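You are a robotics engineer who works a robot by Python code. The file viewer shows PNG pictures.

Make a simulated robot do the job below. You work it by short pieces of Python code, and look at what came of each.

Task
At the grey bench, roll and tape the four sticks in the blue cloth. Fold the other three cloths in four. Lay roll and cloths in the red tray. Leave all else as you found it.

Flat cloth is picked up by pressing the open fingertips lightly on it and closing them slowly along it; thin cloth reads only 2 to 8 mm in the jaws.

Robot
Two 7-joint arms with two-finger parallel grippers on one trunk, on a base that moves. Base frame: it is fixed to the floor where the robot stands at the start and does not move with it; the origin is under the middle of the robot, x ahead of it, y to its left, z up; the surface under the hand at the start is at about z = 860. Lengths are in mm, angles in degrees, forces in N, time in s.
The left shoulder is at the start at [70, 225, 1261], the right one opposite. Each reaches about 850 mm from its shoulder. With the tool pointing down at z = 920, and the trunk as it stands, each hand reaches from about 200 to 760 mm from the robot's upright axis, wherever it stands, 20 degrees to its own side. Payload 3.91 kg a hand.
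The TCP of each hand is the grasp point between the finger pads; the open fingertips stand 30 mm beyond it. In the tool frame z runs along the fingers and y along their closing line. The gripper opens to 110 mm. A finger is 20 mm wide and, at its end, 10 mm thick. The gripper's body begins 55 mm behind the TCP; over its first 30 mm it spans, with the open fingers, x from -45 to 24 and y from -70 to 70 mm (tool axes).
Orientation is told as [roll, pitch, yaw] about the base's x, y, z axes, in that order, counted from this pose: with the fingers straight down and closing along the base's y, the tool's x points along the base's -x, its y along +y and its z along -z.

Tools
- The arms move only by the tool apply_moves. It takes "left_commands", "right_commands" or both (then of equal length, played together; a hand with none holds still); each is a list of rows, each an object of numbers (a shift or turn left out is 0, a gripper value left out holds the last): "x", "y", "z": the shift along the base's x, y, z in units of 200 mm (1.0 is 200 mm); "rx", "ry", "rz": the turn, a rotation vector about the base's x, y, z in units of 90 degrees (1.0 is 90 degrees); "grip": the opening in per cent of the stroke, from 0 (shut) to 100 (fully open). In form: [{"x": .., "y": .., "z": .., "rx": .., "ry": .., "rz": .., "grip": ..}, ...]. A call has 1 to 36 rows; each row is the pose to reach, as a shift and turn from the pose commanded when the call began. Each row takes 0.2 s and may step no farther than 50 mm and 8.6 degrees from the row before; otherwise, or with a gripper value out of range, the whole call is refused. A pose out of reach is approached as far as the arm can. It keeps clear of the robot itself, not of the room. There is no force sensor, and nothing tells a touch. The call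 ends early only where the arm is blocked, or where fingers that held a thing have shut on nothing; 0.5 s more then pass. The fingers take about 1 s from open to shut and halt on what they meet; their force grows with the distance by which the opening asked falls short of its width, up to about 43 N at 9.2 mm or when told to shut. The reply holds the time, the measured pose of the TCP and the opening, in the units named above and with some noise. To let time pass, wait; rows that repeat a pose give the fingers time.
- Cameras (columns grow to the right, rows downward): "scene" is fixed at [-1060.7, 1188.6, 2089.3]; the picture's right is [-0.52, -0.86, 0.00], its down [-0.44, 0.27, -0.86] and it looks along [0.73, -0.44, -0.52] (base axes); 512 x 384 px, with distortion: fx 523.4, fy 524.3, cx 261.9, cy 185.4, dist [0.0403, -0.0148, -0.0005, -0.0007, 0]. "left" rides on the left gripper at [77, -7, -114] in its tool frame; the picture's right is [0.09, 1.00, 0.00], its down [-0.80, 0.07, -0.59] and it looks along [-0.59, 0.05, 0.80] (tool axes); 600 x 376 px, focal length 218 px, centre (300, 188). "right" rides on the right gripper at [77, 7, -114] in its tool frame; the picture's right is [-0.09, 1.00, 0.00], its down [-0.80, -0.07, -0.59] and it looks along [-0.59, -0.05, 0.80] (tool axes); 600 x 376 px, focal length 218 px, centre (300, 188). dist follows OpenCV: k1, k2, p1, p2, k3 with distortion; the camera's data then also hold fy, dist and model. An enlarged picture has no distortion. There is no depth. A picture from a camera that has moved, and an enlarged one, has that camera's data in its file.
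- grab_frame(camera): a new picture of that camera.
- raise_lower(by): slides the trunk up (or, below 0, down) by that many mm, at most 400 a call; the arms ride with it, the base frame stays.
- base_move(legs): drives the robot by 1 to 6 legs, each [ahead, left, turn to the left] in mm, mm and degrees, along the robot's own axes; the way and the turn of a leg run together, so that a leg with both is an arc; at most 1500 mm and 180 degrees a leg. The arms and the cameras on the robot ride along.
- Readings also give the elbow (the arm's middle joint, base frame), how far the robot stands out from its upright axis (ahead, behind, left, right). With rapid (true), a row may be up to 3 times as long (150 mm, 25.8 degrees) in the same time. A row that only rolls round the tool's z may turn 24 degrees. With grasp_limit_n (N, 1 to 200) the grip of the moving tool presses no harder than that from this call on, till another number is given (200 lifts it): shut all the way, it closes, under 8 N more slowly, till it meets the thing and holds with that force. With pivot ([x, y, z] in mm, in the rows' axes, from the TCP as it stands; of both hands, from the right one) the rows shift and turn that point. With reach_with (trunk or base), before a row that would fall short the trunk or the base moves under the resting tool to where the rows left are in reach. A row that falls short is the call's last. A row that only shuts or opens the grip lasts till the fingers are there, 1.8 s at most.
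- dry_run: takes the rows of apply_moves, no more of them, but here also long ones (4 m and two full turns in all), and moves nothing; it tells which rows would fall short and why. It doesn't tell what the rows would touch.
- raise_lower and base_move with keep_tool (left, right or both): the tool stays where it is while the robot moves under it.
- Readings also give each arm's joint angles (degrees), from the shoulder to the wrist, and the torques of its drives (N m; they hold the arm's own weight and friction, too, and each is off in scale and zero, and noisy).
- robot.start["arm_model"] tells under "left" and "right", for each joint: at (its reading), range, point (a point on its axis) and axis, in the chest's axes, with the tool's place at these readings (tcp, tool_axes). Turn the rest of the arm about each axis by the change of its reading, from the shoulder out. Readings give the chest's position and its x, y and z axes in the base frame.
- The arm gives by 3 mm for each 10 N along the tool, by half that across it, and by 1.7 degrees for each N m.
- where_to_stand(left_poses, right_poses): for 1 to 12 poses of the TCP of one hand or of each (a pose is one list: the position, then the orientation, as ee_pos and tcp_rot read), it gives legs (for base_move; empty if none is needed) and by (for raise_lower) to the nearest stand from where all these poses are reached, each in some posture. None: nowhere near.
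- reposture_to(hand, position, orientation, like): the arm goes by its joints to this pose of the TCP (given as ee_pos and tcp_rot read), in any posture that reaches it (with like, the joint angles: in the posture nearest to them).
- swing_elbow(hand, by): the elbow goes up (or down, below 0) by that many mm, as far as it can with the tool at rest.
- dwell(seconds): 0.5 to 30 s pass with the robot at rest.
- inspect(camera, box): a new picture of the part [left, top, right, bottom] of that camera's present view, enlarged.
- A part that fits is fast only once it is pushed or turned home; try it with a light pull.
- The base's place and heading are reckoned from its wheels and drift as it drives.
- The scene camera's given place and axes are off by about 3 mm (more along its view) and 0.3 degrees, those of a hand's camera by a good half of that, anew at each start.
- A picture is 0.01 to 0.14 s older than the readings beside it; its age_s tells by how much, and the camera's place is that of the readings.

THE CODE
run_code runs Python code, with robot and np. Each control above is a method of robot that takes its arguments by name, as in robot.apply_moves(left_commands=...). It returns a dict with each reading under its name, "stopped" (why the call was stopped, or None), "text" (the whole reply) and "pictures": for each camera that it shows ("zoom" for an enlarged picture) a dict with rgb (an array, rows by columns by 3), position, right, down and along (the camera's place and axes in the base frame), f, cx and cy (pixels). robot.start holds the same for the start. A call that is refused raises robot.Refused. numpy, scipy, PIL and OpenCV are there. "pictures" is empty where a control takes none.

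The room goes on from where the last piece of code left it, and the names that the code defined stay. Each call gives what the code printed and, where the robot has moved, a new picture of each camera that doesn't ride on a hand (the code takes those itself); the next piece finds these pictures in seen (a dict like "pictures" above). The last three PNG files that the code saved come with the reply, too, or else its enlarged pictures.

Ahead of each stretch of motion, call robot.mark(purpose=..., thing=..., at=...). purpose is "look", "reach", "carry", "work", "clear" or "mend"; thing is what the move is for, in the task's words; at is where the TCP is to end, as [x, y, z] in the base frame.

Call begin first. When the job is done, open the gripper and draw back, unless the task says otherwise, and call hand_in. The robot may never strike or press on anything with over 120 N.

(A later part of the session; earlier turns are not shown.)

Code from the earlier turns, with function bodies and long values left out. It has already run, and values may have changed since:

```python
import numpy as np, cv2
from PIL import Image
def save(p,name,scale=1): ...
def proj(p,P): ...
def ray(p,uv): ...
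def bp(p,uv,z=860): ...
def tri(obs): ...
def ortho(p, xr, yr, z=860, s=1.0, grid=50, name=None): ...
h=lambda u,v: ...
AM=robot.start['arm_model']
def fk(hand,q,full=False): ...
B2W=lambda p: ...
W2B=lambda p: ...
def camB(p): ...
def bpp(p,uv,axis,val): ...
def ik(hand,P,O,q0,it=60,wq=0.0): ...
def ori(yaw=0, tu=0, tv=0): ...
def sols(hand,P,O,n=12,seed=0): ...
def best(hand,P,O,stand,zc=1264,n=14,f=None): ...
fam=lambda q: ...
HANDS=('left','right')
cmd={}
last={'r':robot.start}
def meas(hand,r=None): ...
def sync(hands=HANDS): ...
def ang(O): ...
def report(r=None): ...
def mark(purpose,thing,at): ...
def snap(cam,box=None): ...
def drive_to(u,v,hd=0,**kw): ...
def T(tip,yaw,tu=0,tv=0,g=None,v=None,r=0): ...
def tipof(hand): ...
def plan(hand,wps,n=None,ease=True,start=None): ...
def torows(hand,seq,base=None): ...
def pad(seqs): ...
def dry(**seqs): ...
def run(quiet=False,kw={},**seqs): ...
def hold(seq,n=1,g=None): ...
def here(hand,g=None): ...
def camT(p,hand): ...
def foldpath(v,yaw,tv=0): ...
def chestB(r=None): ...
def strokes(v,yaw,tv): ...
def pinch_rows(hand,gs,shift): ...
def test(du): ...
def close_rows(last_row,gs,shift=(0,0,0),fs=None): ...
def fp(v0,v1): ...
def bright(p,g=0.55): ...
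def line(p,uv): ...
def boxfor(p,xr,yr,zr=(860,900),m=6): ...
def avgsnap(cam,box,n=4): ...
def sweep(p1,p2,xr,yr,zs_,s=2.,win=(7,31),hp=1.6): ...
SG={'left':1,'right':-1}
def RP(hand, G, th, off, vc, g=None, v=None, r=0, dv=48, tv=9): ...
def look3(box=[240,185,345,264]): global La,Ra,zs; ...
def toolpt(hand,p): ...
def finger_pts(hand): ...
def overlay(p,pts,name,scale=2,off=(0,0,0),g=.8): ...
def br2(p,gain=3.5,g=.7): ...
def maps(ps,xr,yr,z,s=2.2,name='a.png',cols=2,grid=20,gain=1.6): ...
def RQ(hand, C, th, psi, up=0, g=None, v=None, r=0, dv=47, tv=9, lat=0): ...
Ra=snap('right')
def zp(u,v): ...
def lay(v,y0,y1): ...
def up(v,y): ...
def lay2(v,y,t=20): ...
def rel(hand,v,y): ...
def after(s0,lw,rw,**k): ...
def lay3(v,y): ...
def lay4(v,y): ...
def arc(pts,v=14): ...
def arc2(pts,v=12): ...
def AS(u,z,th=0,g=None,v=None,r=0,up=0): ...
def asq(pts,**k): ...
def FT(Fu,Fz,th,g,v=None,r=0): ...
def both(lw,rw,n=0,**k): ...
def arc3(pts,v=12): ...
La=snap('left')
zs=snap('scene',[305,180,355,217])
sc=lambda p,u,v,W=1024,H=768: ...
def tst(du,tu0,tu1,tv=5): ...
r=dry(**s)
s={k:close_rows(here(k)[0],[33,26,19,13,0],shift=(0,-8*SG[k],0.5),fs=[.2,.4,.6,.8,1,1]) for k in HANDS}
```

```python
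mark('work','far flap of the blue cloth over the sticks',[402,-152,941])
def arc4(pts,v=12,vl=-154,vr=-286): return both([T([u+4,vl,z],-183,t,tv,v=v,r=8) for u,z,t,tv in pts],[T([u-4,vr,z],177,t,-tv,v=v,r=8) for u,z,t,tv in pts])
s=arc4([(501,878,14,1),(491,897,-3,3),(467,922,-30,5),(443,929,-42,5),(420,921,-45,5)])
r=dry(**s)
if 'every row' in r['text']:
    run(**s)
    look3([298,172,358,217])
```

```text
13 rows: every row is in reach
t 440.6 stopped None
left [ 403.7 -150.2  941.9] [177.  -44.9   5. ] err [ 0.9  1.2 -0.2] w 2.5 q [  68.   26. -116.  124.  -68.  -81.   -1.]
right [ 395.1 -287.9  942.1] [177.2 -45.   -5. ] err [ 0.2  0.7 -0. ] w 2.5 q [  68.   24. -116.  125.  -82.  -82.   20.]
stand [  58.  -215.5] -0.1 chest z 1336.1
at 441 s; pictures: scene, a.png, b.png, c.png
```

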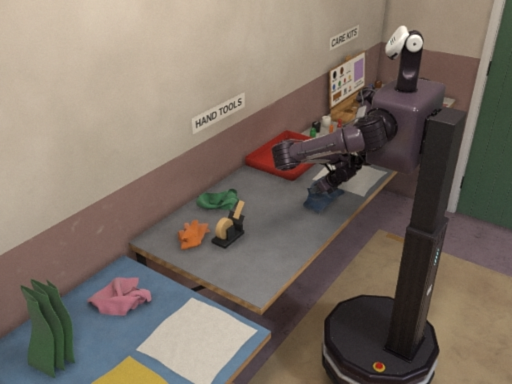

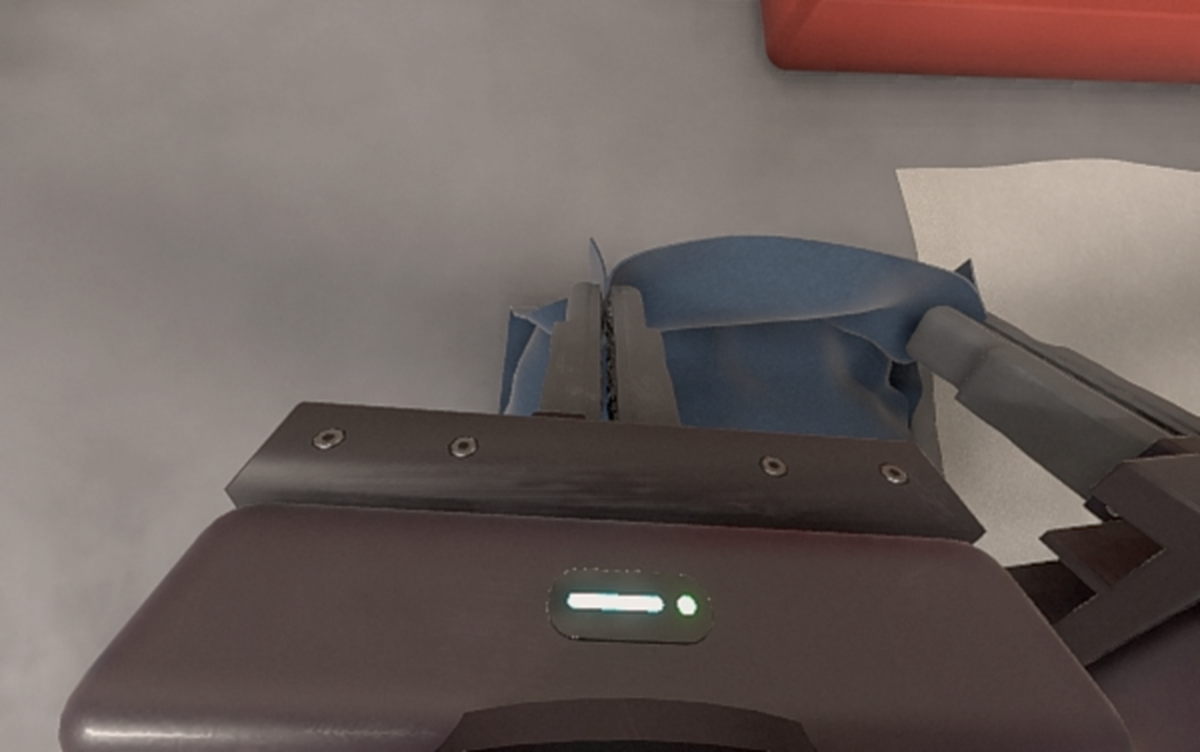

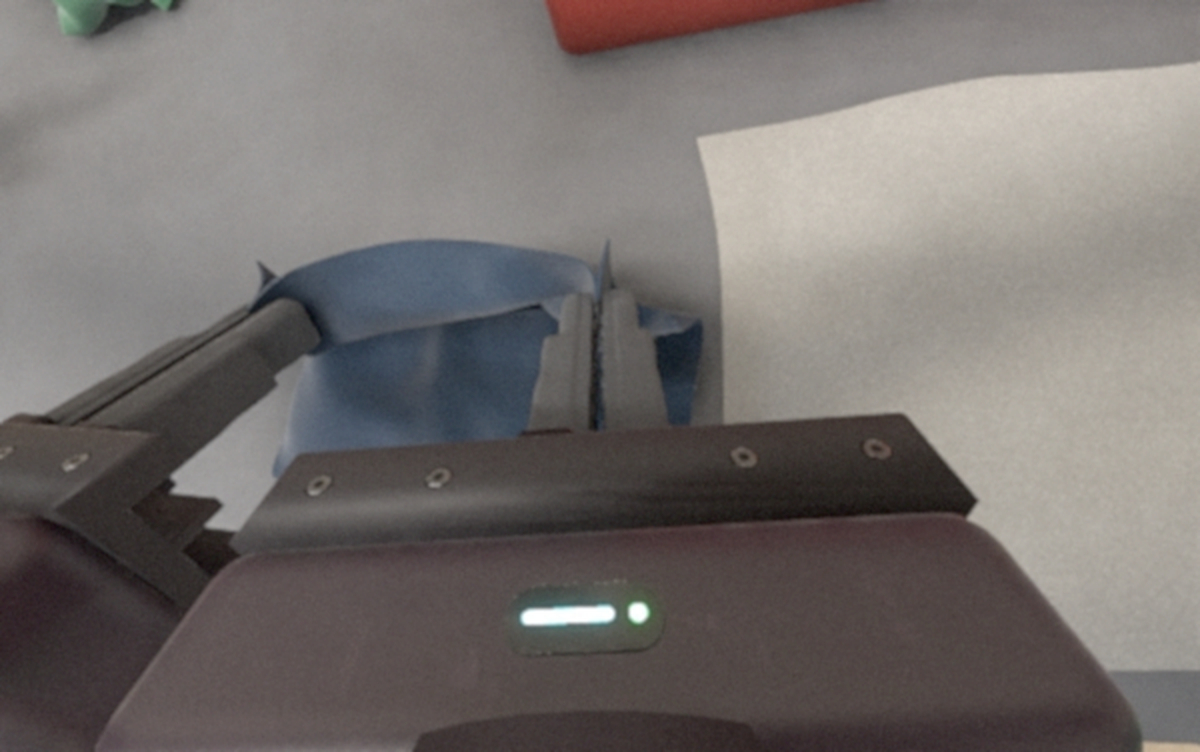

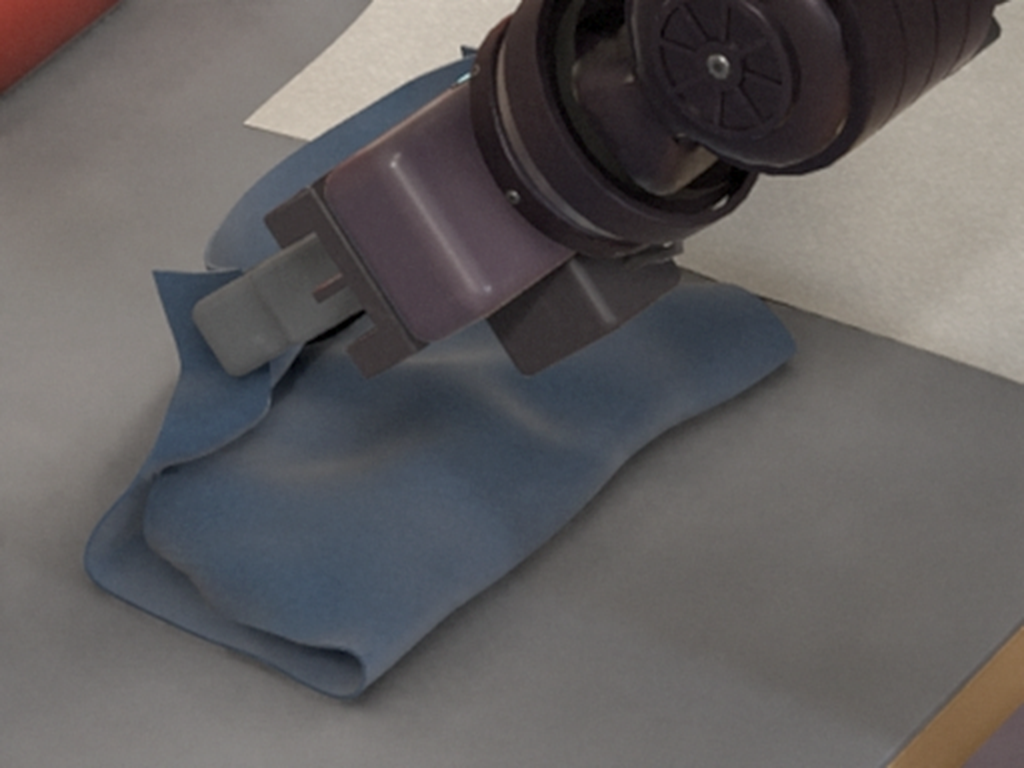

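```python
mark('work','far flap of the blue cloth over the sticks',[378,-152,923])
s=arc4([(406,910,-45,5),(394,902,-45,5)],v=9)
r=dry(**s)
if 'every row' in r['text']:
    run(**s)
    look3([298,172,358,217])
```

```text
5 rows: every row is in reach
t 442.9 stopped None
left [ 377.6 -150.8  923.2] [177.  -44.9   5. ] err [0.8 0.6 0.1] w 2.5 q [  64.   25. -118.  123.  -67.  -86.   -1.]
right [ 369.4 -288.6  923.3] [177.2 -45.   -5. ] err [0.5 0.  0.2] w 2.5 q [  65.   25. -120.  125.  -70.  -87.   10.]
stand [  58.  -215.5] -0.1 chest z 1335.9
at 443 s; pictures: scene, a.png, b.png, c.png
```

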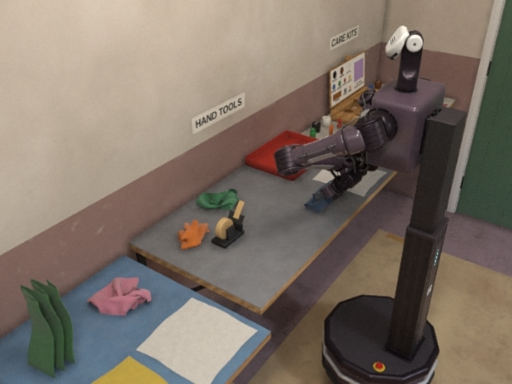

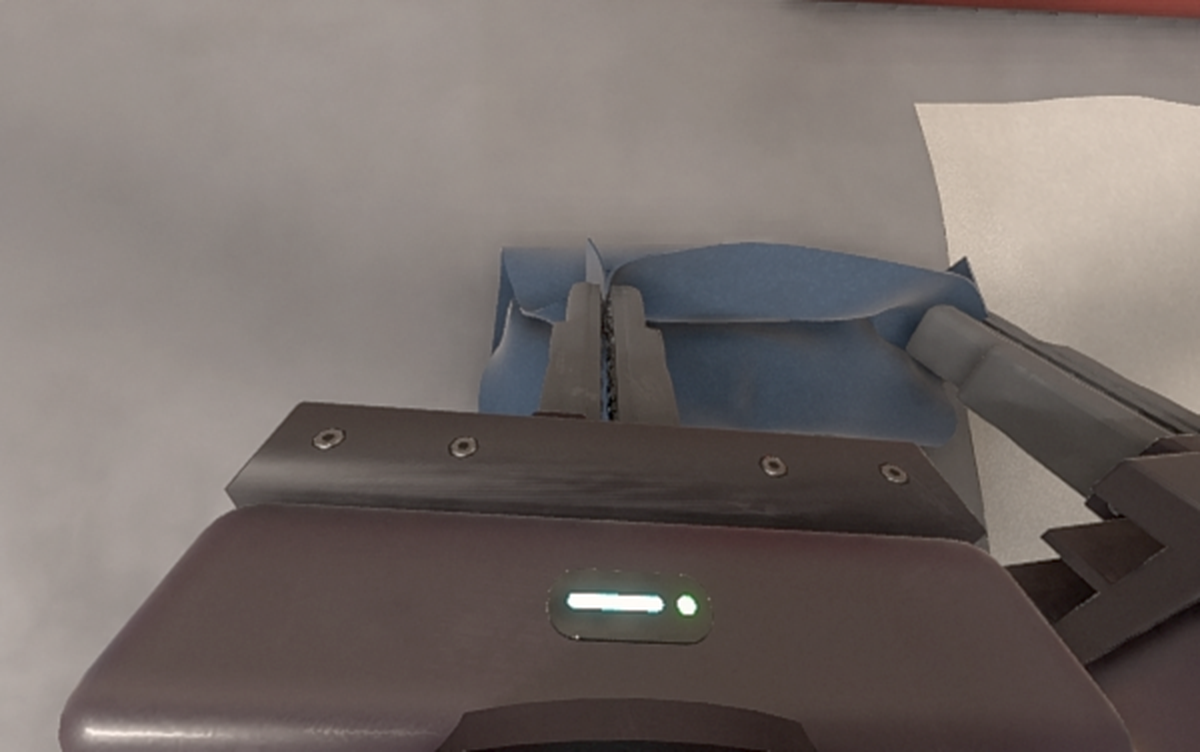

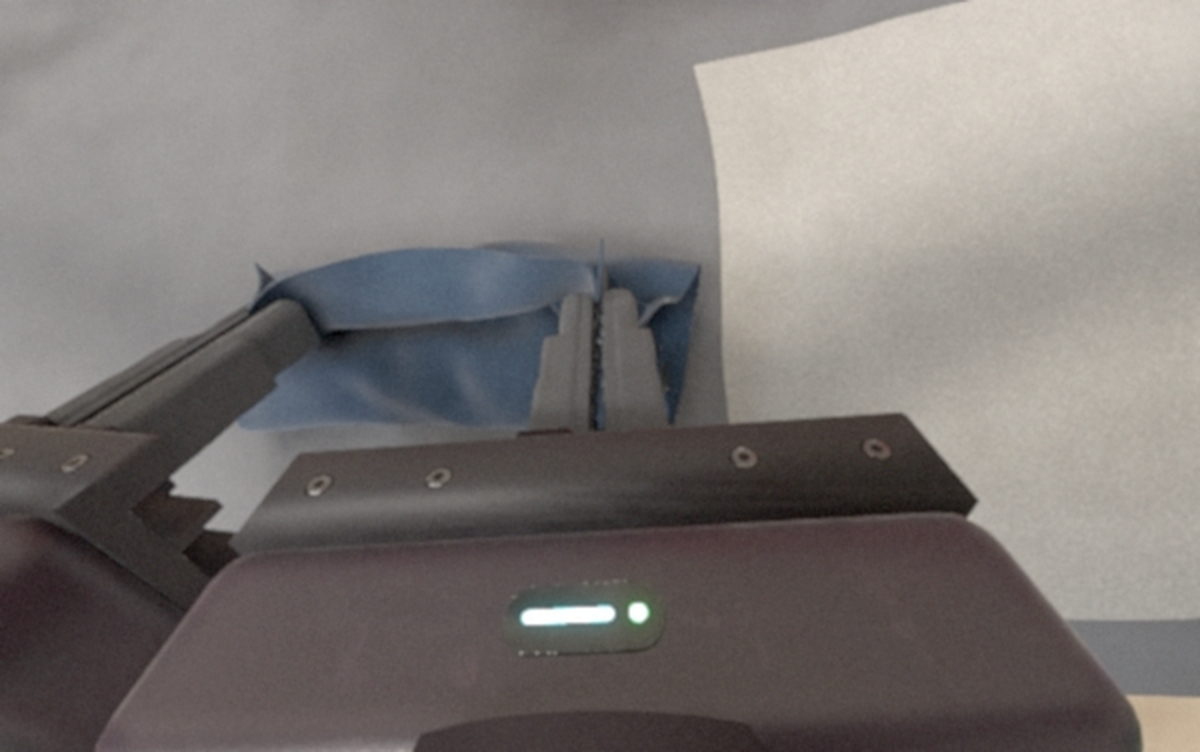

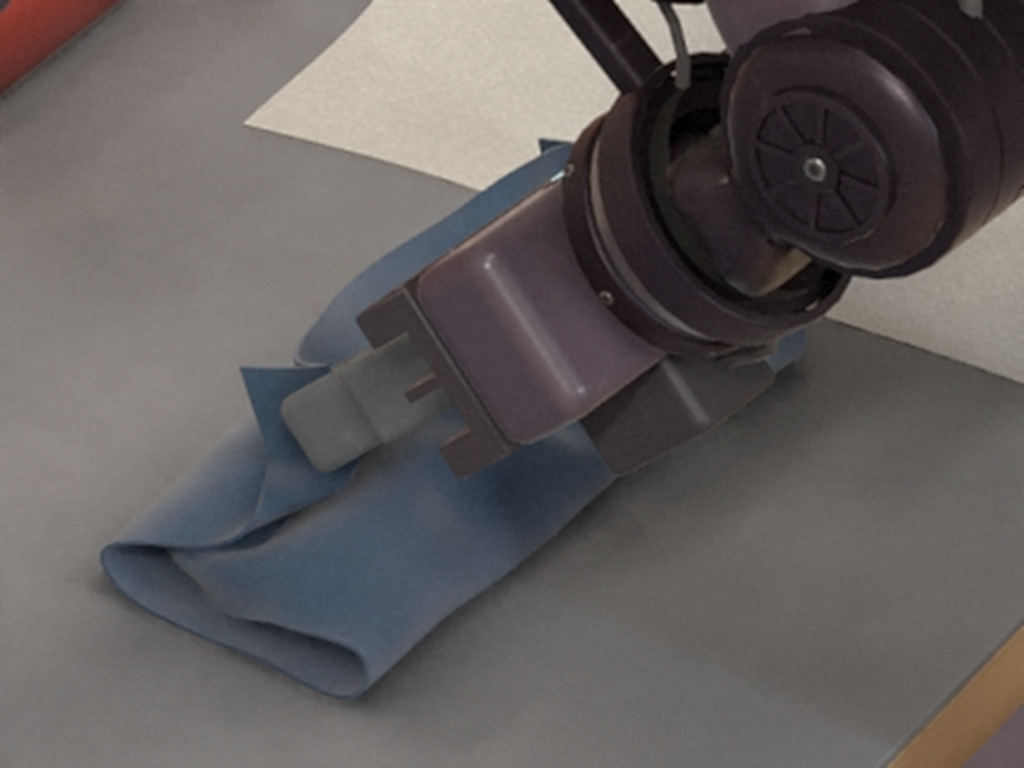

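```python
print('far L',bp(La,h(503,248),872),bp(La,h(570,248),872),'far R',bp(Ra,h(699,264),872),bp(Ra,h(625,259),872),bp(Ra,h(520,242),872))
print('near',[bp(Ra,h(*p),867) for p in [(240,428),(330,428),(420,424),(500,428)]],[bp(La,h(*p),867) for p in [(940,445)]])
print('S fold',[bp(La,h(*p),890) for p in [(680,323),(780,321),(860,319)]])
print(tri([(La,h(760,243)),(Ra,h(400,250))]))
for uv in [(103,556),(366,680)]: print([bp(zs,sc(zs,*uv),z) for z in (866,872)])
maps([La,Ra],[330,470],[-350,-90],z=872,s=4,name='a.png',cols=1,grid=20,gain=2.0)
```

```text
far L [ 437.3 -114.4  872. ] [ 437.4 -144.2  872. ] far R [ 417.  -325.2  872. ] [ 422.6 -293.2  872. ] [ 436.  -244.5  872. ]
near [array([355.4, -94.7, 867. ]), array([ 353.5, -145.7,  867. ]), array([ 353.5, -193. ,  867. ]), array([ 350. , -232.4,  867. ])] [array([ 343.2, -314.6,  867. ])]
S fold [array([ 397.1, -187.5,  890. ]), array([ 397.4, -230. ,  890. ]), array([ 397.9, -265.4,  890. ])]
(array([ 418.3, -211.6,  914.5]), [array([-0.3,  2.2]), array([-0.4, -2.1])])
[array([ 440.2, -124.4,  866. ]), array([ 435.6, -116.4,  872. ])]
[array([ 358.7, -113.4,  866. ]), array([ 354.6, -105.4,  872. ])]
at 443 s; pictures: a.png
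```

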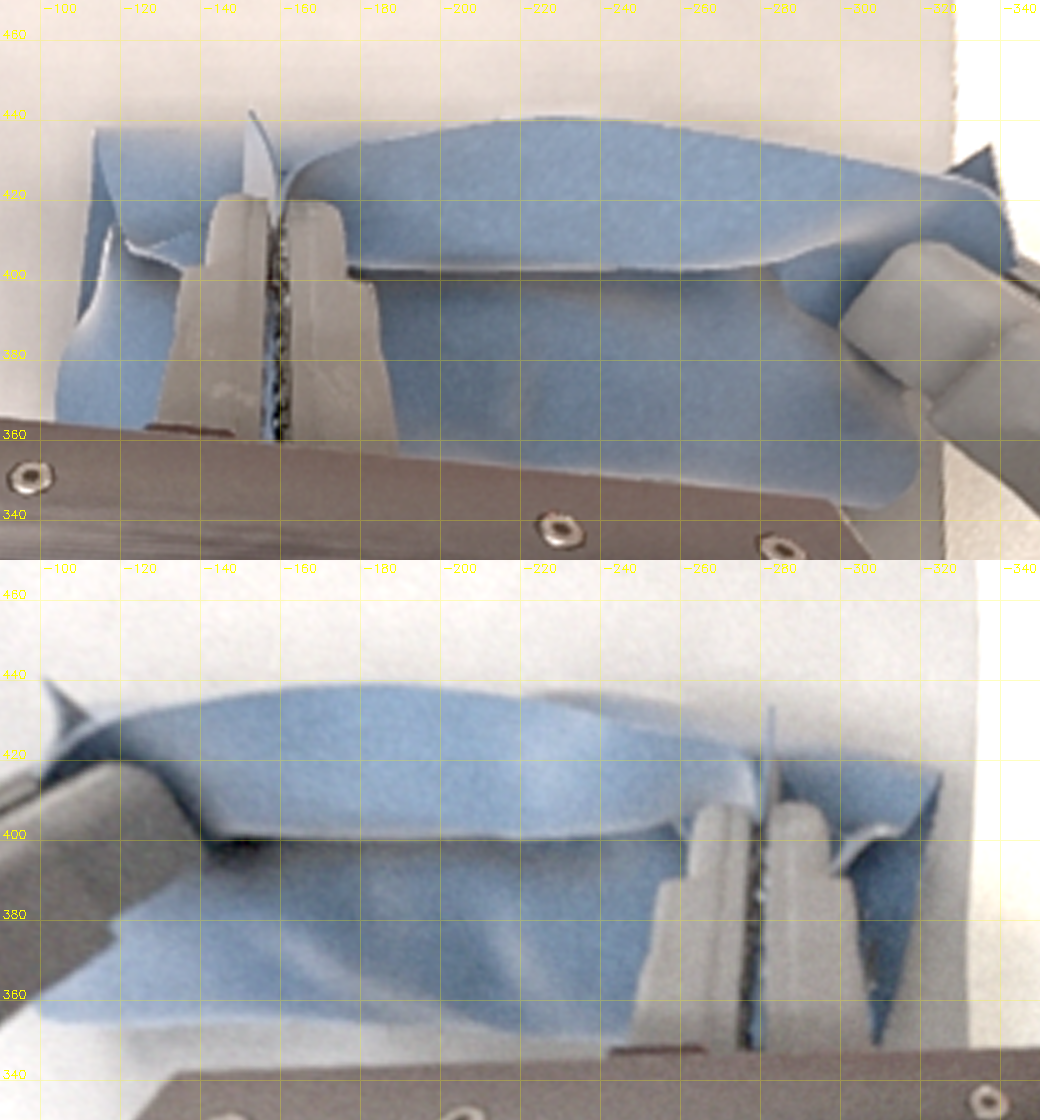

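```python
mark('clear','far flap of the blue cloth',[320,-152,955])
s0=arc4([(388,899,-45,5)],v=8)
s0={k:s0[k]+close_rows(s0[k][-1],[14,26])[:-1] for k in HANDS}
def W4(u,z,t,tv,g=None,v=12,r=8,vl=-154,vr=-286): return T([u+4,vl,z],-183,t,tv,g=g,v=v,r=r),T([u-4,vr,z],177,t,-tv,g=g,v=v,r=r)
ps=[W4(362,901,-40,5,26,10),W4(345,915,-30,5,26,16),W4(352,950,-15,5,26,22)]
s=after(s0,[p[0] for p in ps],[p[1] for p in ps])
r=dry(**s)
if 'every row' in r['text']:
    run(**s)
    look3([298,172,358,217])
```

```text
10 rows: every row is in reach
t 447.6 stopped None
left [ 348.5 -150.8  979. ] [177.1 -15.    5.1] err [0.2 0.6 0.1] w 25.5 q [ -25.    3.  -21.  135.  -51.  -98. -114.]
right [ 340.2 -288.5  979.3] [176.9 -15.   -5.2] err [-0.1  0.1  0.4] w 25.5 q [ -28.    3.  -18.  138.  -52.  -97. -111.]
stand [  58.  -215.5] -0.1 chest z 1335.8
at 448 s; pictures: scene, a.png, b.png, c.png
```

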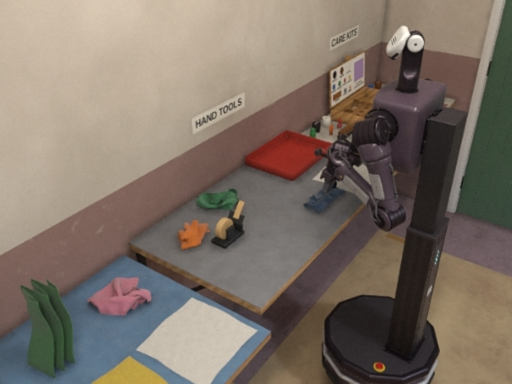

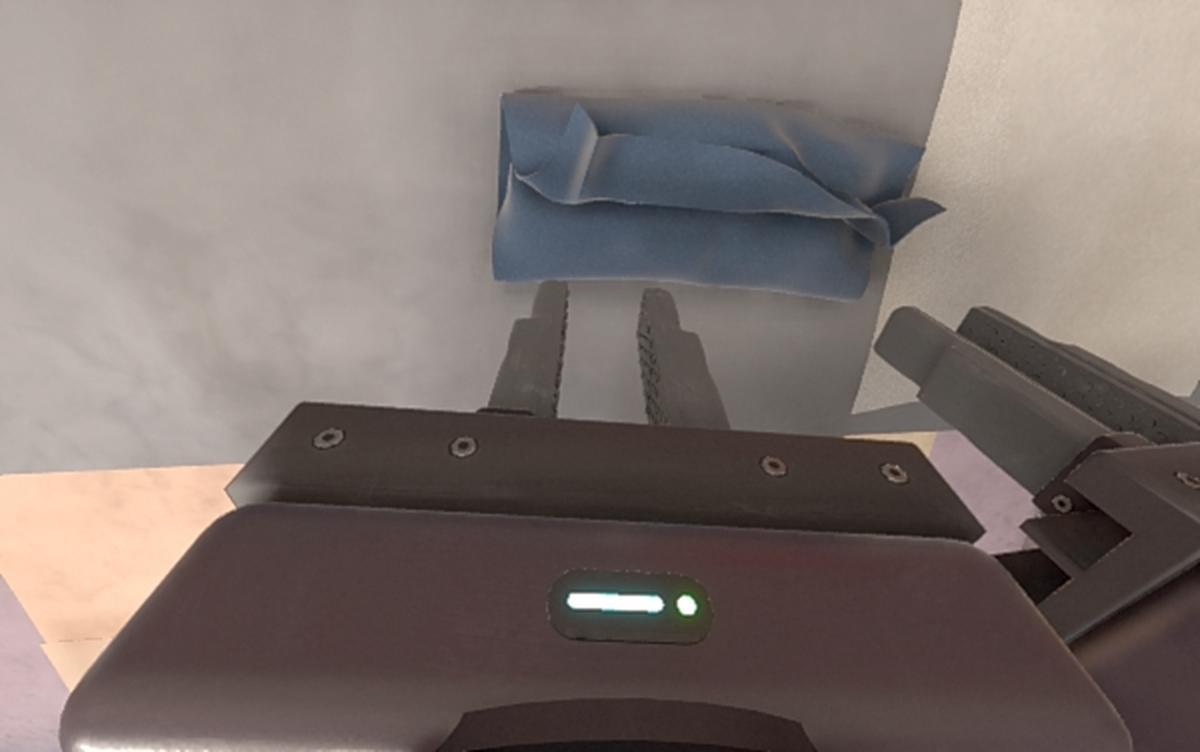

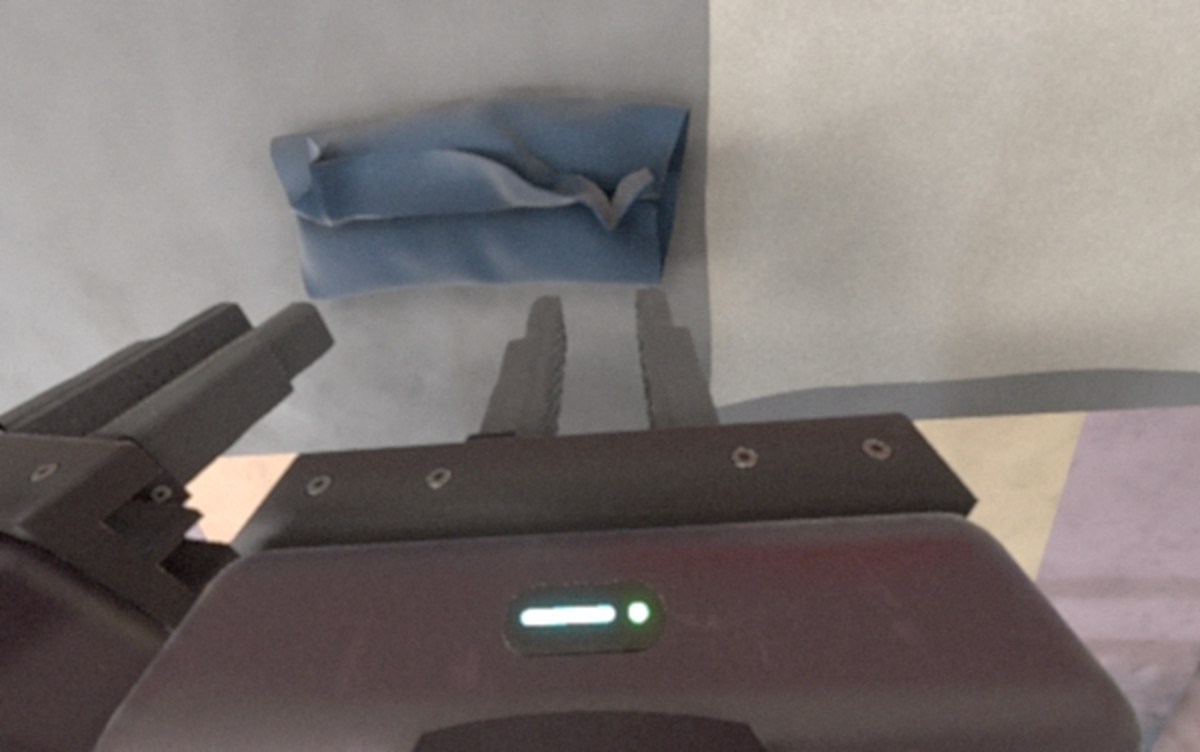

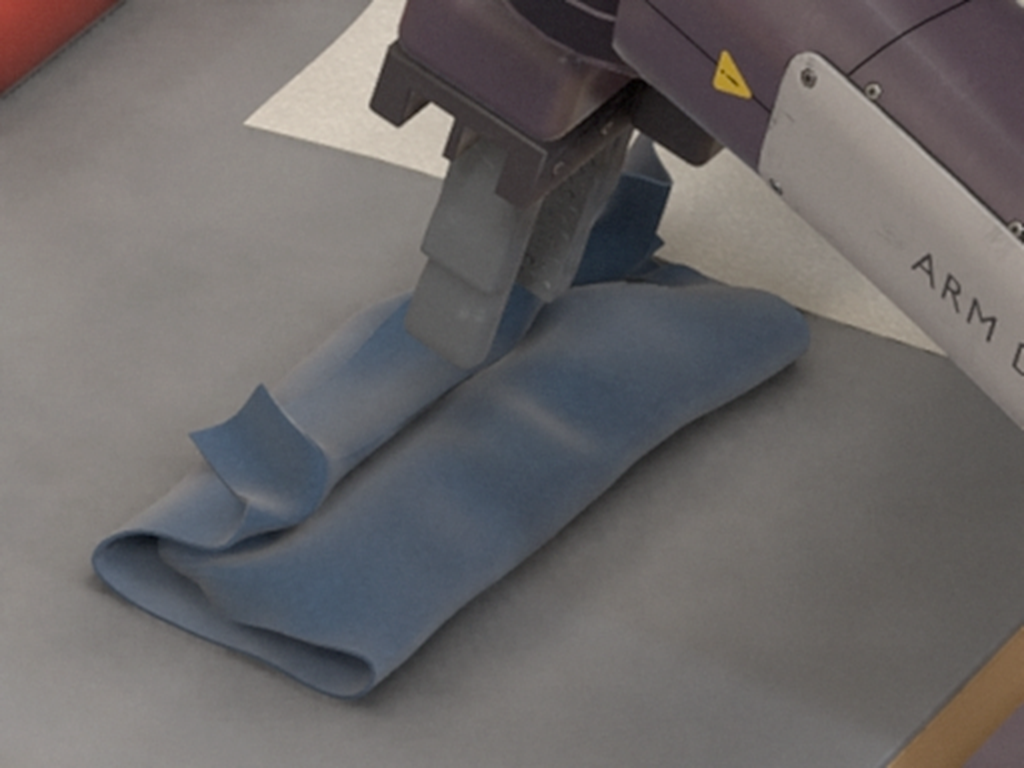

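```python
r=last['r']; print([ (k,W2B(r[k])) for k in r if 'elbow' in k])
for nm,a,b in [('Lcorner',(577,103),(309,137)),('Lapex',(598,136),(320,153)),('Rcorner',(945,210),(652,178)),('Rapex',(893,246),(612,227)),('Sfold L',(572,205),(330,225)),('near L',(493,279),(311,298)),('near R',(864,299),(662,282)),('far L',(501,94),(272,140)),('far R',(925,149),(689,109))]:
    print(nm,tri([(La,h(*a)),(Ra,h(*b))]))
# hem curve by epipolar search
def curve_tri(pa,ca,pb,cb):
    cb=np.array(cb,float); t=np.linspace(0,len(cb)-1,400); cbi=np.stack([np.interp(t,np.arange(len(cb)),cb[:,i]) for i in range(2)],1)
    out=[]
    for a in ca:
        zz=np.linspace(860,960,201); X=np.array([bp(pa,h(*a),z) for z in zz]); q=(proj(pb,X)+.25)*2
        d=np.linalg.norm(q[:,None]-cbi[None],axis=2).min(1); i=d.argmin(); out.append((X[i].round(1),round(d[i],1)))
    return out
p=avgsnap('left',[230,35,490,165],4); q=avgsnap('right',[120,35,380,165],4)
Image.fromarray(np.vstack([np.array(Image.fromarray(br2(x,2.0,.65)).resize((1300,int(1300*x['rgb'].shape[0]/x['rgb'].shape[1])),Image.LANCZOS)) for x in (p,q)])).save('a.png')
maps([La,Ra],[330,470],[-350,-90],z=888,s=4,name='b.png',cols=1,grid=20,gain=2.0)
```

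```text
[('left_elbow', array([  16.2,   19.1, 1052. ])), ('right_elbow', array([  -0.2, -444.5, 1059. ]))]
Lcorner (array([ 431.2, -148.1,  893.3]), [array([-0.1,  2.5]), array([-0.9, -2.2])])
Lapex (array([ 420.4, -156.8,  900.6]), [array([ 0. , -0.6]), array([0.2, 0.6])])
Rcorner (array([ 392.4, -307. ,  921.3]), [array([-0.2,  0.7]), array([-0. , -0.8])])
Rapex (array([ 376.5, -289.4,  918.3]), [array([-0.3,  1.2]), array([-0.1, -1.3])])
Sfold L (array([ 391.4, -145.6,  894.6]), [array([-0. ,  1.3]), array([-0.3, -1.2])])
near L (array([ 354.6, -105. ,  876.4]), [array([0. , 1.6]), array([-0.2, -1.3])])
near R (array([ 345.5, -308.2,  882.7]), [array([-0.1,  0.6]), array([-0. , -0.7])])
far L (array([ 436.3, -114.8,  877. ]), [array([0.2, 2.9]), array([-1. , -2.3])])
far R (array([ 420.6, -324.8,  878.5]), [array([-0.4,  1. ]), array([ 0. , -1.2])])
at 448 s; pictures: a.png, b.png
```

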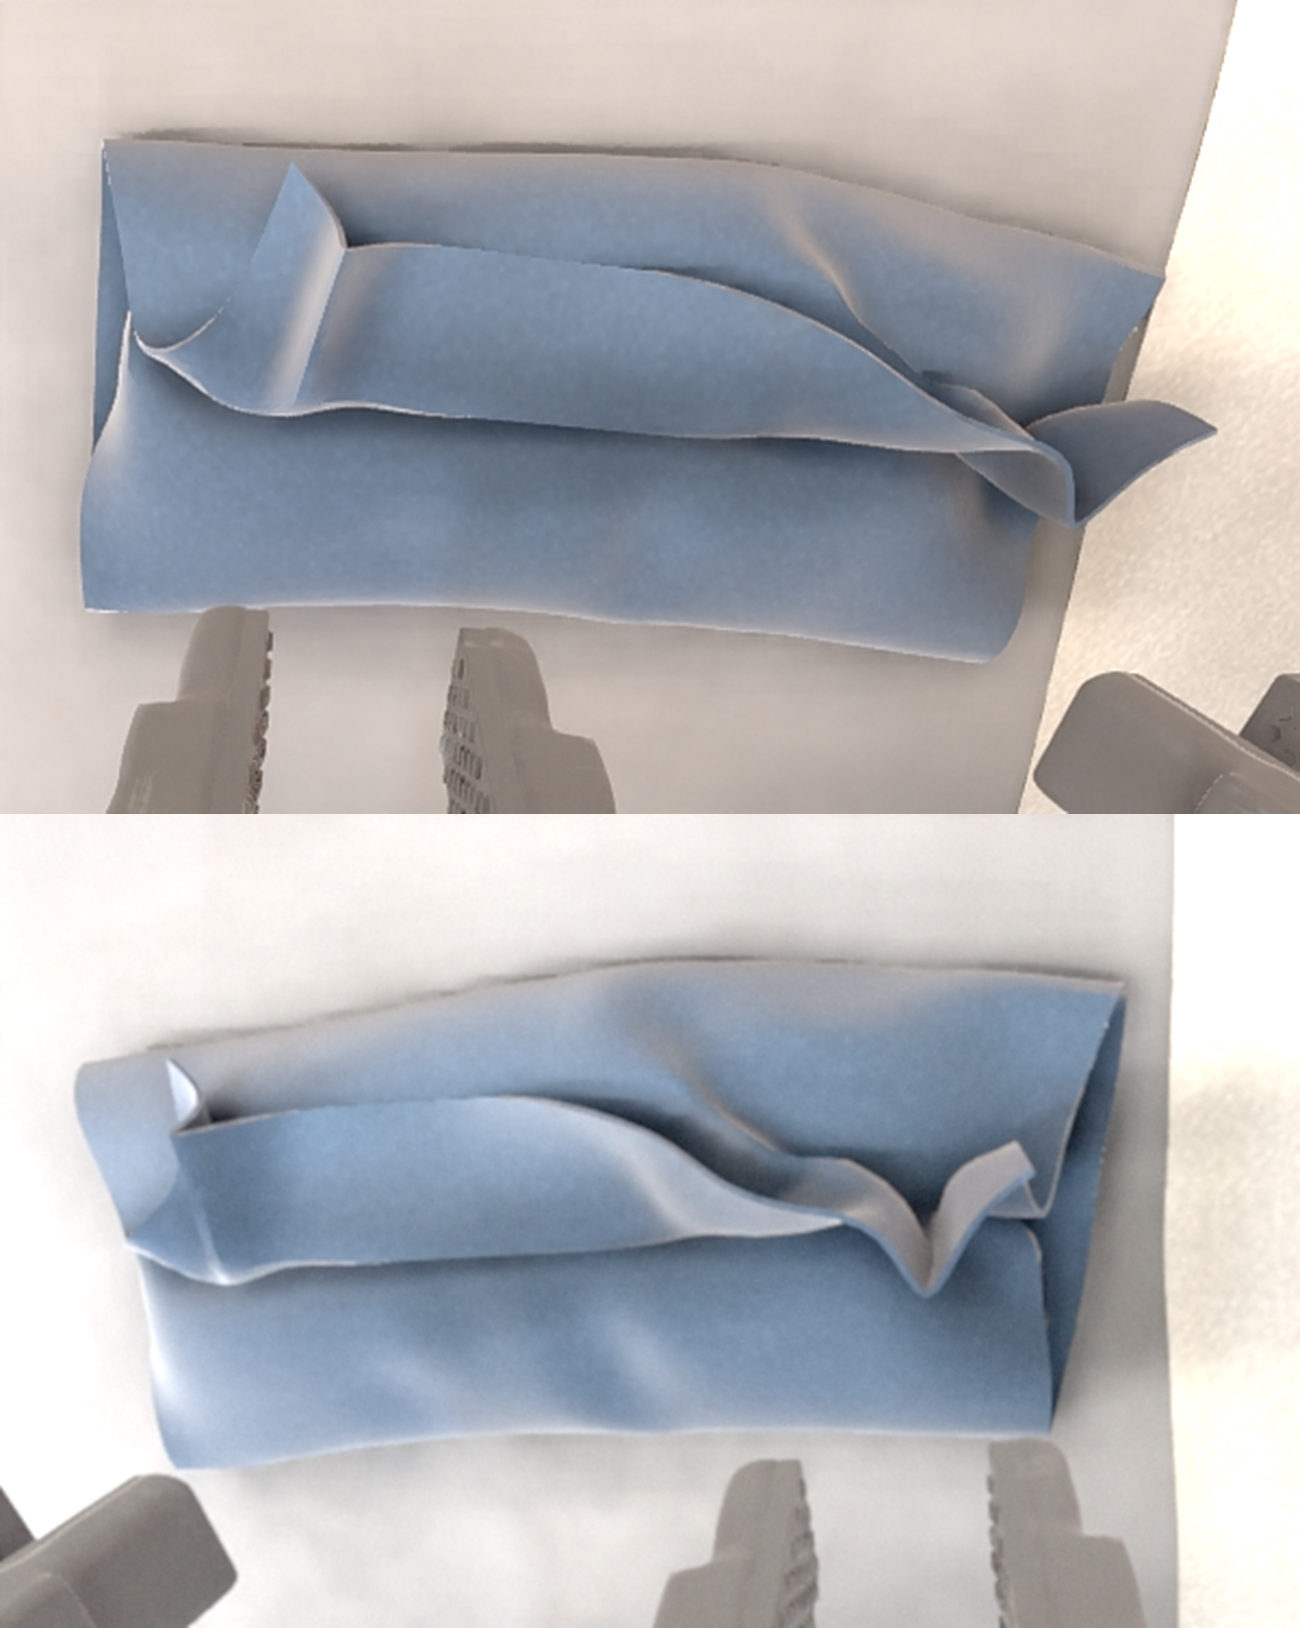

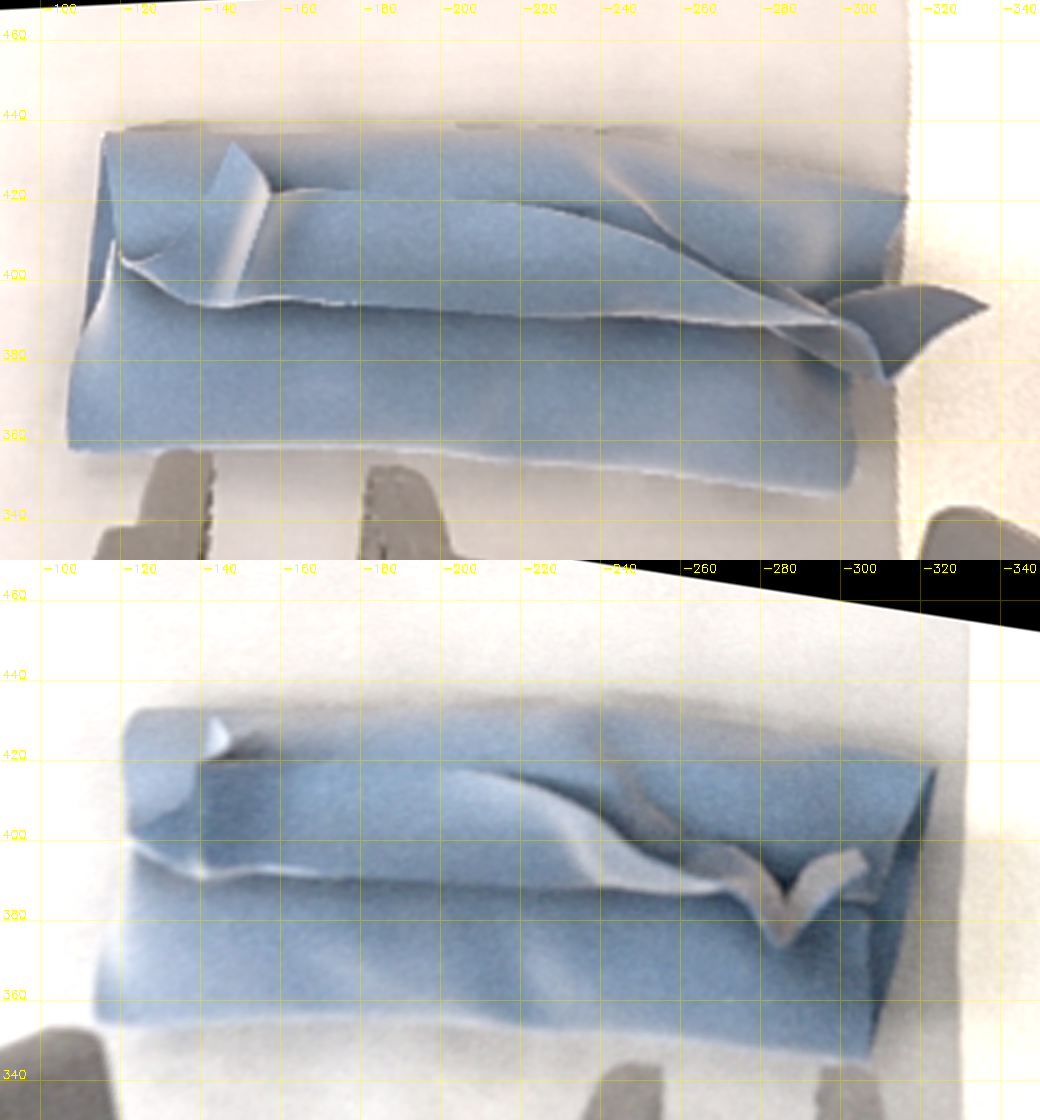

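```python
mark('work','hem of the blue cloth',[376,-276,924])
s=both([T([400,-110,965],-180,-5,0,g=40,v=30,r=20),T([440,-10,975],-180,0,-8,g=40,v=30)],
       [T([400,-282,948],177,-3,-3,g=20,v=24,r=14),T([419,-280,915],177,0,0,g=20,v=16,r=8),T([417,-279,894],177,0,0,g=20,v=12,r=6),T([376,-276,893.5],177,0,0,g=20,v=10)])
r=dry(**s)
if 'every row' in r['text']:
    run(**s)
    look3([298,172,358,217]); r=last['r']; print([ (k,W2B(r[k])) for k in r if 'elbow' in k])
```

```text
12 rows: left hand would fall short: row 7, 8, 9, 10, 11, 12 (row 7: joint 6 at its end (1 is at the shoulder); short by 8.0 mm and 1.0 degrees; another posture of the arm reaches the last pose; with reach_with the robot looks for a place from which the rows are in reach)
at 448 s; pictures: scene
```

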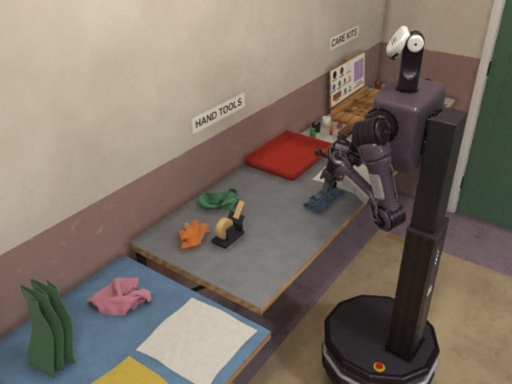

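```python
mark('reach','hem of the blue cloth',[376,-276,924])
for k in HANDS:
    last['r']=robot.swing_elbow(hand=k,by=250); print(last['r']['text'][:200])
report(); r=last['r']; print([ (k,W2B(r[k])) for k in r if 'elbow' in k])
```

```text
time: 448.9
left_ee_pos: [380.3, 5.1, 978.9]
left_tcp_rot: [4.2, 15.2, -158.9]
left_grip_width: 25.5
left_joint angles: [-16.9, 21.9, -37.7, 136.6, -6.4, -95.4, -133.9]
left_joint torques: [1.87, -0.9
time: 450.1
left_ee_pos: [380.6, 4.2, 978.7]
left_tcp_rot: [4.2, 15.2, -158.9]
left_grip_width: 25.5
left_joint angles: [-17.0, 21.8, -37.6, 136.7, -6.6, -95.4, -133.8]
left_joint torques: [2.68, -1.0
t 450.1 stopped None
left [ 349.3 -151.3  978.7] [177.1 -15.    5. ] err [ 1.   0.1 -0.2] w 25.5 q [ -17.   22.  -38.  137.   -7.  -95. -134.]
right [ 341.  -288.5  978.8] [176.9 -14.9  -5.1] err [ 0.8  0.1 -0.1] w 25.5 q [ -22.   22.  -33.  139.  -11.  -94. -128.]
stand [  58.  -215.5] -0.1 chest z 1335.0
[('left_elbow', array([  56.8,  112.6, 1057. ])), ('right_elbow', array([  33. , -537.1, 1063. ]))]
at 450 s; pictures: scene
```

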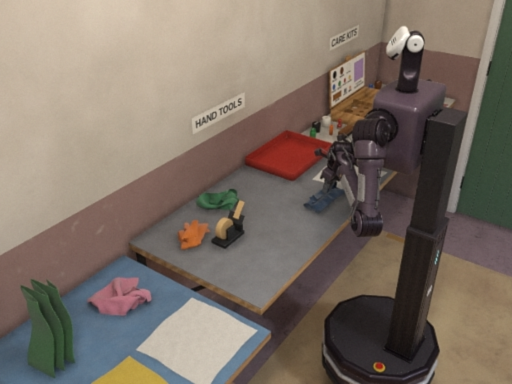

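```python
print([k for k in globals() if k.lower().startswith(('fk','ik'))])
am=robot.start['arm_model']; print(am['left'] if len(str(am['left']))<2500 else am['left'].keys())
print({k:v for k,v in last['r'].items() if 'chest' in k})
```

```text
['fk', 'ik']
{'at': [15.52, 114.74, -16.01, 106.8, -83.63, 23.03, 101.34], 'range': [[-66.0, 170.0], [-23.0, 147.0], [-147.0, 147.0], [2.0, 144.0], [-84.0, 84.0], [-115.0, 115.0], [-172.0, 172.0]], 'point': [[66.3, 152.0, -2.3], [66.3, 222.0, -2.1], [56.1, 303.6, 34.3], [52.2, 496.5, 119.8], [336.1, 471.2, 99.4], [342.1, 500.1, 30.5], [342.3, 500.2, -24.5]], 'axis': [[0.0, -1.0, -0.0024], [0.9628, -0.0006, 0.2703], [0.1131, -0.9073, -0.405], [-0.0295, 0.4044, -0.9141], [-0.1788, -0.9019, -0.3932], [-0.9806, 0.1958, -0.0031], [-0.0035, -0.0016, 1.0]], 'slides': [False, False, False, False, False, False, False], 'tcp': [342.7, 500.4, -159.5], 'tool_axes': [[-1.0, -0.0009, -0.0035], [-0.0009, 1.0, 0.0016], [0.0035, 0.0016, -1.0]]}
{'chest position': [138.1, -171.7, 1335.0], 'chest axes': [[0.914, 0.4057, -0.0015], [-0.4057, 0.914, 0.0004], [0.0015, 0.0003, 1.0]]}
at 450 s; pictures: none, as the robot has not moved
```

```python
def chest():
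    r=last['r']; C=W2B(r['chest position']); A=np.array([W2B(a) for a in r['chest axes']]).T; return C,A
def ikB(hand,w,q0):
    C,A=chest(); return ik(hand,A.T@(w['P']-C),A.T@w['O'],q0)
def fkB(hand,q):
    C,A=chest(); P,O,pts,ax=fk(hand,q,True); return C+A@P,A@O,C+pts@A.T
def jpath(hand,w,like):
    q0=np.array(last['r'][hand+'_joint angles']); q1,e=ikB(hand,w,like); print(hand,q1.round(),round(e,4))
    for t in np.linspace(0,1,7):
        P,O,pts=fkB(hand,q0+(q1-q0)*t); print(round(t,2),'tip',(P+30*O[:,2]).round(),ang(O).round(),'elbow',pts[3].round())
wl=T([440,-10,985],-180,0,-8); wr=T([410,-290,960],177,0,0)
jpath('left',wl,[98,28,-118,102,-63,2,-7]); jpath('right',wr,[98,22,-118,108,-63,2,-7])
```

```text
left [ 108.   41. -123.  120.  -73.   -0.  -15.] 0.0
0.0 tip [ 355. -156.  948.] [177. -15.   5.] elbow [  56.  110. 1058.]
0.17 tip [ 407. -261. 1008.] [174. -33.  21.] elbow [ 155.  122. 1056.]
0.33 tip [ 395. -333. 1035.] [167. -36.  36.] elbow [ 245.  135. 1089.]
0.5 tip [ 369. -341. 1009.] [152. -24.  41.] elbow [ 316.  148. 1150.]
0.67 tip [ 373. -275.  961.] [145. -11.  30.] elbow [ 359.  163. 1229.]
0.83 tip [ 408. -151.  944.] [155.  -5.  11.] elbow [ 371.  177. 1316.]
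1.0 tip [440. -10. 985.] [-180.   -0.   -8.] elbow [ 352.  193. 1398.]
right [ 100.   25. -117.  118.  -66.   -2.    4.] 0.0001
0.0 tip [ 346. -288.  948.] [177. -15.  -5.] elbow [  32. -540. 1062.]
0.17 tip [ 402. -168. 1016.] [174. -33. -23.] elbow [ 128. -539. 1048.]
0.33 tip [ 386.  -73. 1066.] [176. -38. -41.] elbow [ 222. -540. 1066.]
0.5 tip [ 338.  -32. 1060.] [-169.  -23.  -51.] elbow [ 305. -541. 1115.]
0.67 tip [ 315.  -60. 1007.] [-156.   -5.  -42.] elbow [ 366. -543. 1188.]
0.83 tip [ 345. -155.  957.] [-162.    1.  -23.] elbow [ 398. -546. 1277.]
1.0 tip [ 410. -290.  960.] [177.  -0.  -0.] elbow [ 399. -551. 1371.]
at 450 s; pictures: none, as the robot has not moved
```

```python
def selfm(hand,w,q0,sgn,n=70,step=6):
    C,A=chest(); P=A.T@(w['P']-C); O=A.T@w['O']; q,e=ik(hand,P,O,q0); rg=np.array(AM[hand]['range']); prev=None; out=[]
    for i in range(n):
        p,o,pts,ax=fk(hand,q,True); J=np.vstack([np.cross(ax,p-pts).T/200,ax.T]); nv=np.linalg.svd(J)[2][-1]
        if prev is None: nv=nv*sgn*np.sign(nv[0])
        elif nv@prev<0: nv=-nv
        prev=nv; out.append((q.copy(),C+A@pts[3])); qn=q+nv*step
        if (qn<rg[:,0]).any() or (qn>rg[:,1]).any(): break
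        q,e=ik(hand,P,O,qn)
    return out
for sg in (1,-1):
    o=selfm('left',dict(P=cmd['left'][0],O=cmd['left'][1]),last['r']['left_joint angles'],sg)
    print('dir',sg)
    for q,e in o[::5]+o[-1:]: print(q.round(),e.round())
```

```text
dir 1
[ -18.   21.  -37.  137.   -6.  -96. -135.] [  53.  106. 1057.]
[ -10.   28.  -48.  137.   17.  -96. -146.] [  90.  139. 1064.]
[   1.   33.  -61.  136.   39.  -97. -156.] [ 137.  159. 1073.]
[  14.   35.  -75.  135.   60. -100. -164.] [ 191.  167. 1086.]
[  29.   35.  -91.  133.   79. -104. -170.] [ 249.  165. 1109.]
[  32.   35.  -94.  133.   83. -105. -171.] [ 261.  163. 1115.]
dir -1
[ -18.   21.  -37.  137.   -6.  -96. -135.] [  53.  106. 1057.]
[ -23.   11.  -27.  136.  -30.  -97. -125.] [  26.   59. 1053.]
[ -25.   -1.  -19.  135.  -54.  -99. -115.] [  12.    0. 1053.]
[ -27.  -15.  -11.  133.  -78. -104. -107.] [  11.  -71. 1066.]
[ -27.  -18.   -9.  133.  -82. -105. -106.] [  12.  -87. 1070.]
at 450 s; pictures: none, as the robot has not moved
```

```python
for tip,tu,tv in [([380,-150,950],-35,10),([380,-150,950],-45,15),([400,-150,950],-30,20),([400,-100,950],-35,5),([400,-60,960],-40,5)]:
    w=T(tip,-183,tu,tv); print(tip,tu,tv)
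    for sg in (1,-1):
        o=selfm('left',w,last['r']['left_joint angles'],sg,n=60)
        zz=np.array([e[2] for q,e in o]); i=zz.argmax()
        print('  dir',sg,len(o),'start',o[0][0].round(),'top',o[i][0].round(),o[i][1].round(),'min z',zz.min().round())
```

```text
[380, -150, 950] -35 10
  dir 1 41 start [  43.   54. -103.  139.   12.  -74.  -98.] top [ 117.  -20. -145.  138.  -46.  -50.   49.] [ 377. -104. 1447.] min z 1192.0
  dir -1 19 start [  43.   54. -103.  139.   12.  -74.  -98.] top [  43.   54. -103.  139.   12.  -74.  -98.] [ 251.  242. 1192.] min z 1098.0
[380, -150, 950] -45 15
  dir 1 10 start [  24.   50. -104.  136.   67.  -53. -153.] top [  56.   39. -139.  135.   82.  -61. -141.] [ 317.  186. 1187.] min z 1141.0
  dir -1 14 start [  24.   50. -104.  136.   67.  -53. -153.] top [  24.   50. -104.  136.   67.  -53. -153.] [ 203.  226. 1141.] min z 1108.0
[400, -150, 950] -30 20
  dir 1 46 start [ -38.    1.  -11.  137.  -25.  -66. -155.] top [ 103.   37. -146.  138.  -12.  -48.  -34.] [ 367.  179. 1373.] min z 1074.0
  dir -1 4 start [ -38.    1.  -11.  137.  -25.  -66. -155.] top [ -41.   -7.  -12.  138.  -17.  -67. -169.] [ -57.  -29. 1095.] min z 1084.0
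[400, -100, 950] -35 5
  dir 1 38 start [  19.   61.  -76.  140.    8.  -72. -108.] top [ 110.    5. -146.  139.  -49.  -54.   26.] [ 409.   24. 1423.] min z 1183.0
  dir -1 16 start [  19.   61.  -76.  140.    8.  -72. -108.] top [  19.   61.  -76.  140.    8.  -72. -108.] [ 181.  263. 1183.] min z 1106.0
[400, -60, 960] -40 5
  dir 1 21 start [   1.   66.  -69.  143.   42.  -61. -141.] top [  81.   62. -146.  143.   33.  -66. -101.] [ 270.  268. 1294.] min z 1193.0
  dir -1 12 start [   1.   66.  -69.  143.   42.  -61. -141.] top [   1.   66.  -69.  143.   42.  -61. -141.] [ 134.  275. 1193.] min z 1130.0
at 450 s; pictures: none, as the robot has not moved
```

```python
tg={'left':T([410,-140,962],-183,-30,17,g=26,v=24),'right':T([405,-290,962],177,-30,-17,g=20,v=24)}
s=both([tg['left']],[tg['right']])
for k in HANDS:
    q=np.array(last['r'][k+'_joint angles'])
    for P,O,g in s[k]: q,e=ikB(k,dict(P=P,O=O),q)
    o=selfm(k,tg[k],q,1,n=60); print(k,q.round(),e)
    for q,e in o[::6]+o[-1:]: print('  ',q.round(),e.round())
r=dry(**s)
```

```text
left [ -35.    3.  -15.  139.  -15.  -71. -160.] 0.000244190315575273
   [ -35.    3.  -15.  139.  -15.  -71. -160.] [ -34.   20. 1077.]
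   [ -30.   11.  -12.  138.  -36.  -70. -133.] [  -7.   62. 1067.]
   [ -21.   24.  -15.  137.  -51.  -67. -105.] [  44.  126. 1067.]
   [ -6.  41. -28. 137. -53. -62. -82.] [ 117.  199. 1100.]
   [ 14.  53. -49. 137. -50. -57. -66.] [ 184.  241. 1152.]
   [ 38.  59. -73. 138. -45. -54. -56.] [ 234.  255. 1201.]
   [ 62.  58. -97. 138. -40. -52. -47.] [ 277.  253. 1249.]
   [  85.   52. -121.  138.  -33.  -49.  -38.] [ 320.  234. 1307.]
   [ 105.   38. -142.  138.  -24.  -47.  -25.] [ 364.  181. 1383.]
   [ 108.   34. -144.  139.  -22.  -46.  -23.] [ 370.  167. 1396.]
right [ -34.    8.  -16.  139.  -17.  -70. -147.] 0.00021388184566597208
   [ -34.    8.  -16.  139.  -17.  -70. -147.] [ -30. -474. 1074.]
   [ -28.   16.  -13.  139.  -38.  -69. -120.] [   3. -518. 1066.]
   [-17.  30. -19. 138. -51. -66. -93.] [  61. -583. 1073.]
   [ -1.  45. -34. 138. -52. -61. -71.] [ 135. -646. 1112.]
   [ 21.  55. -56. 138. -49. -57. -57.] [ 198. -678. 1163.]
   [ 45.  59. -80. 138. -44. -55. -47.] [ 246. -687. 1211.]
   [  69.   56. -105.  138.  -39.  -52.  -38.] [ 290. -681. 1261.]
   [  92.   48. -128.  139.  -32.  -50.  -27.] [ 335. -653. 1325.]
   [ 110.   31. -146.  139.  -21.  -47.  -13.] [ 376. -585. 1405.]
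   [ 110.   31. -146.  139.  -21.  -47.  -13.] [ 376. -585. 1405.]
4 rows: every row is in reach
at 450 s; pictures: scene
```

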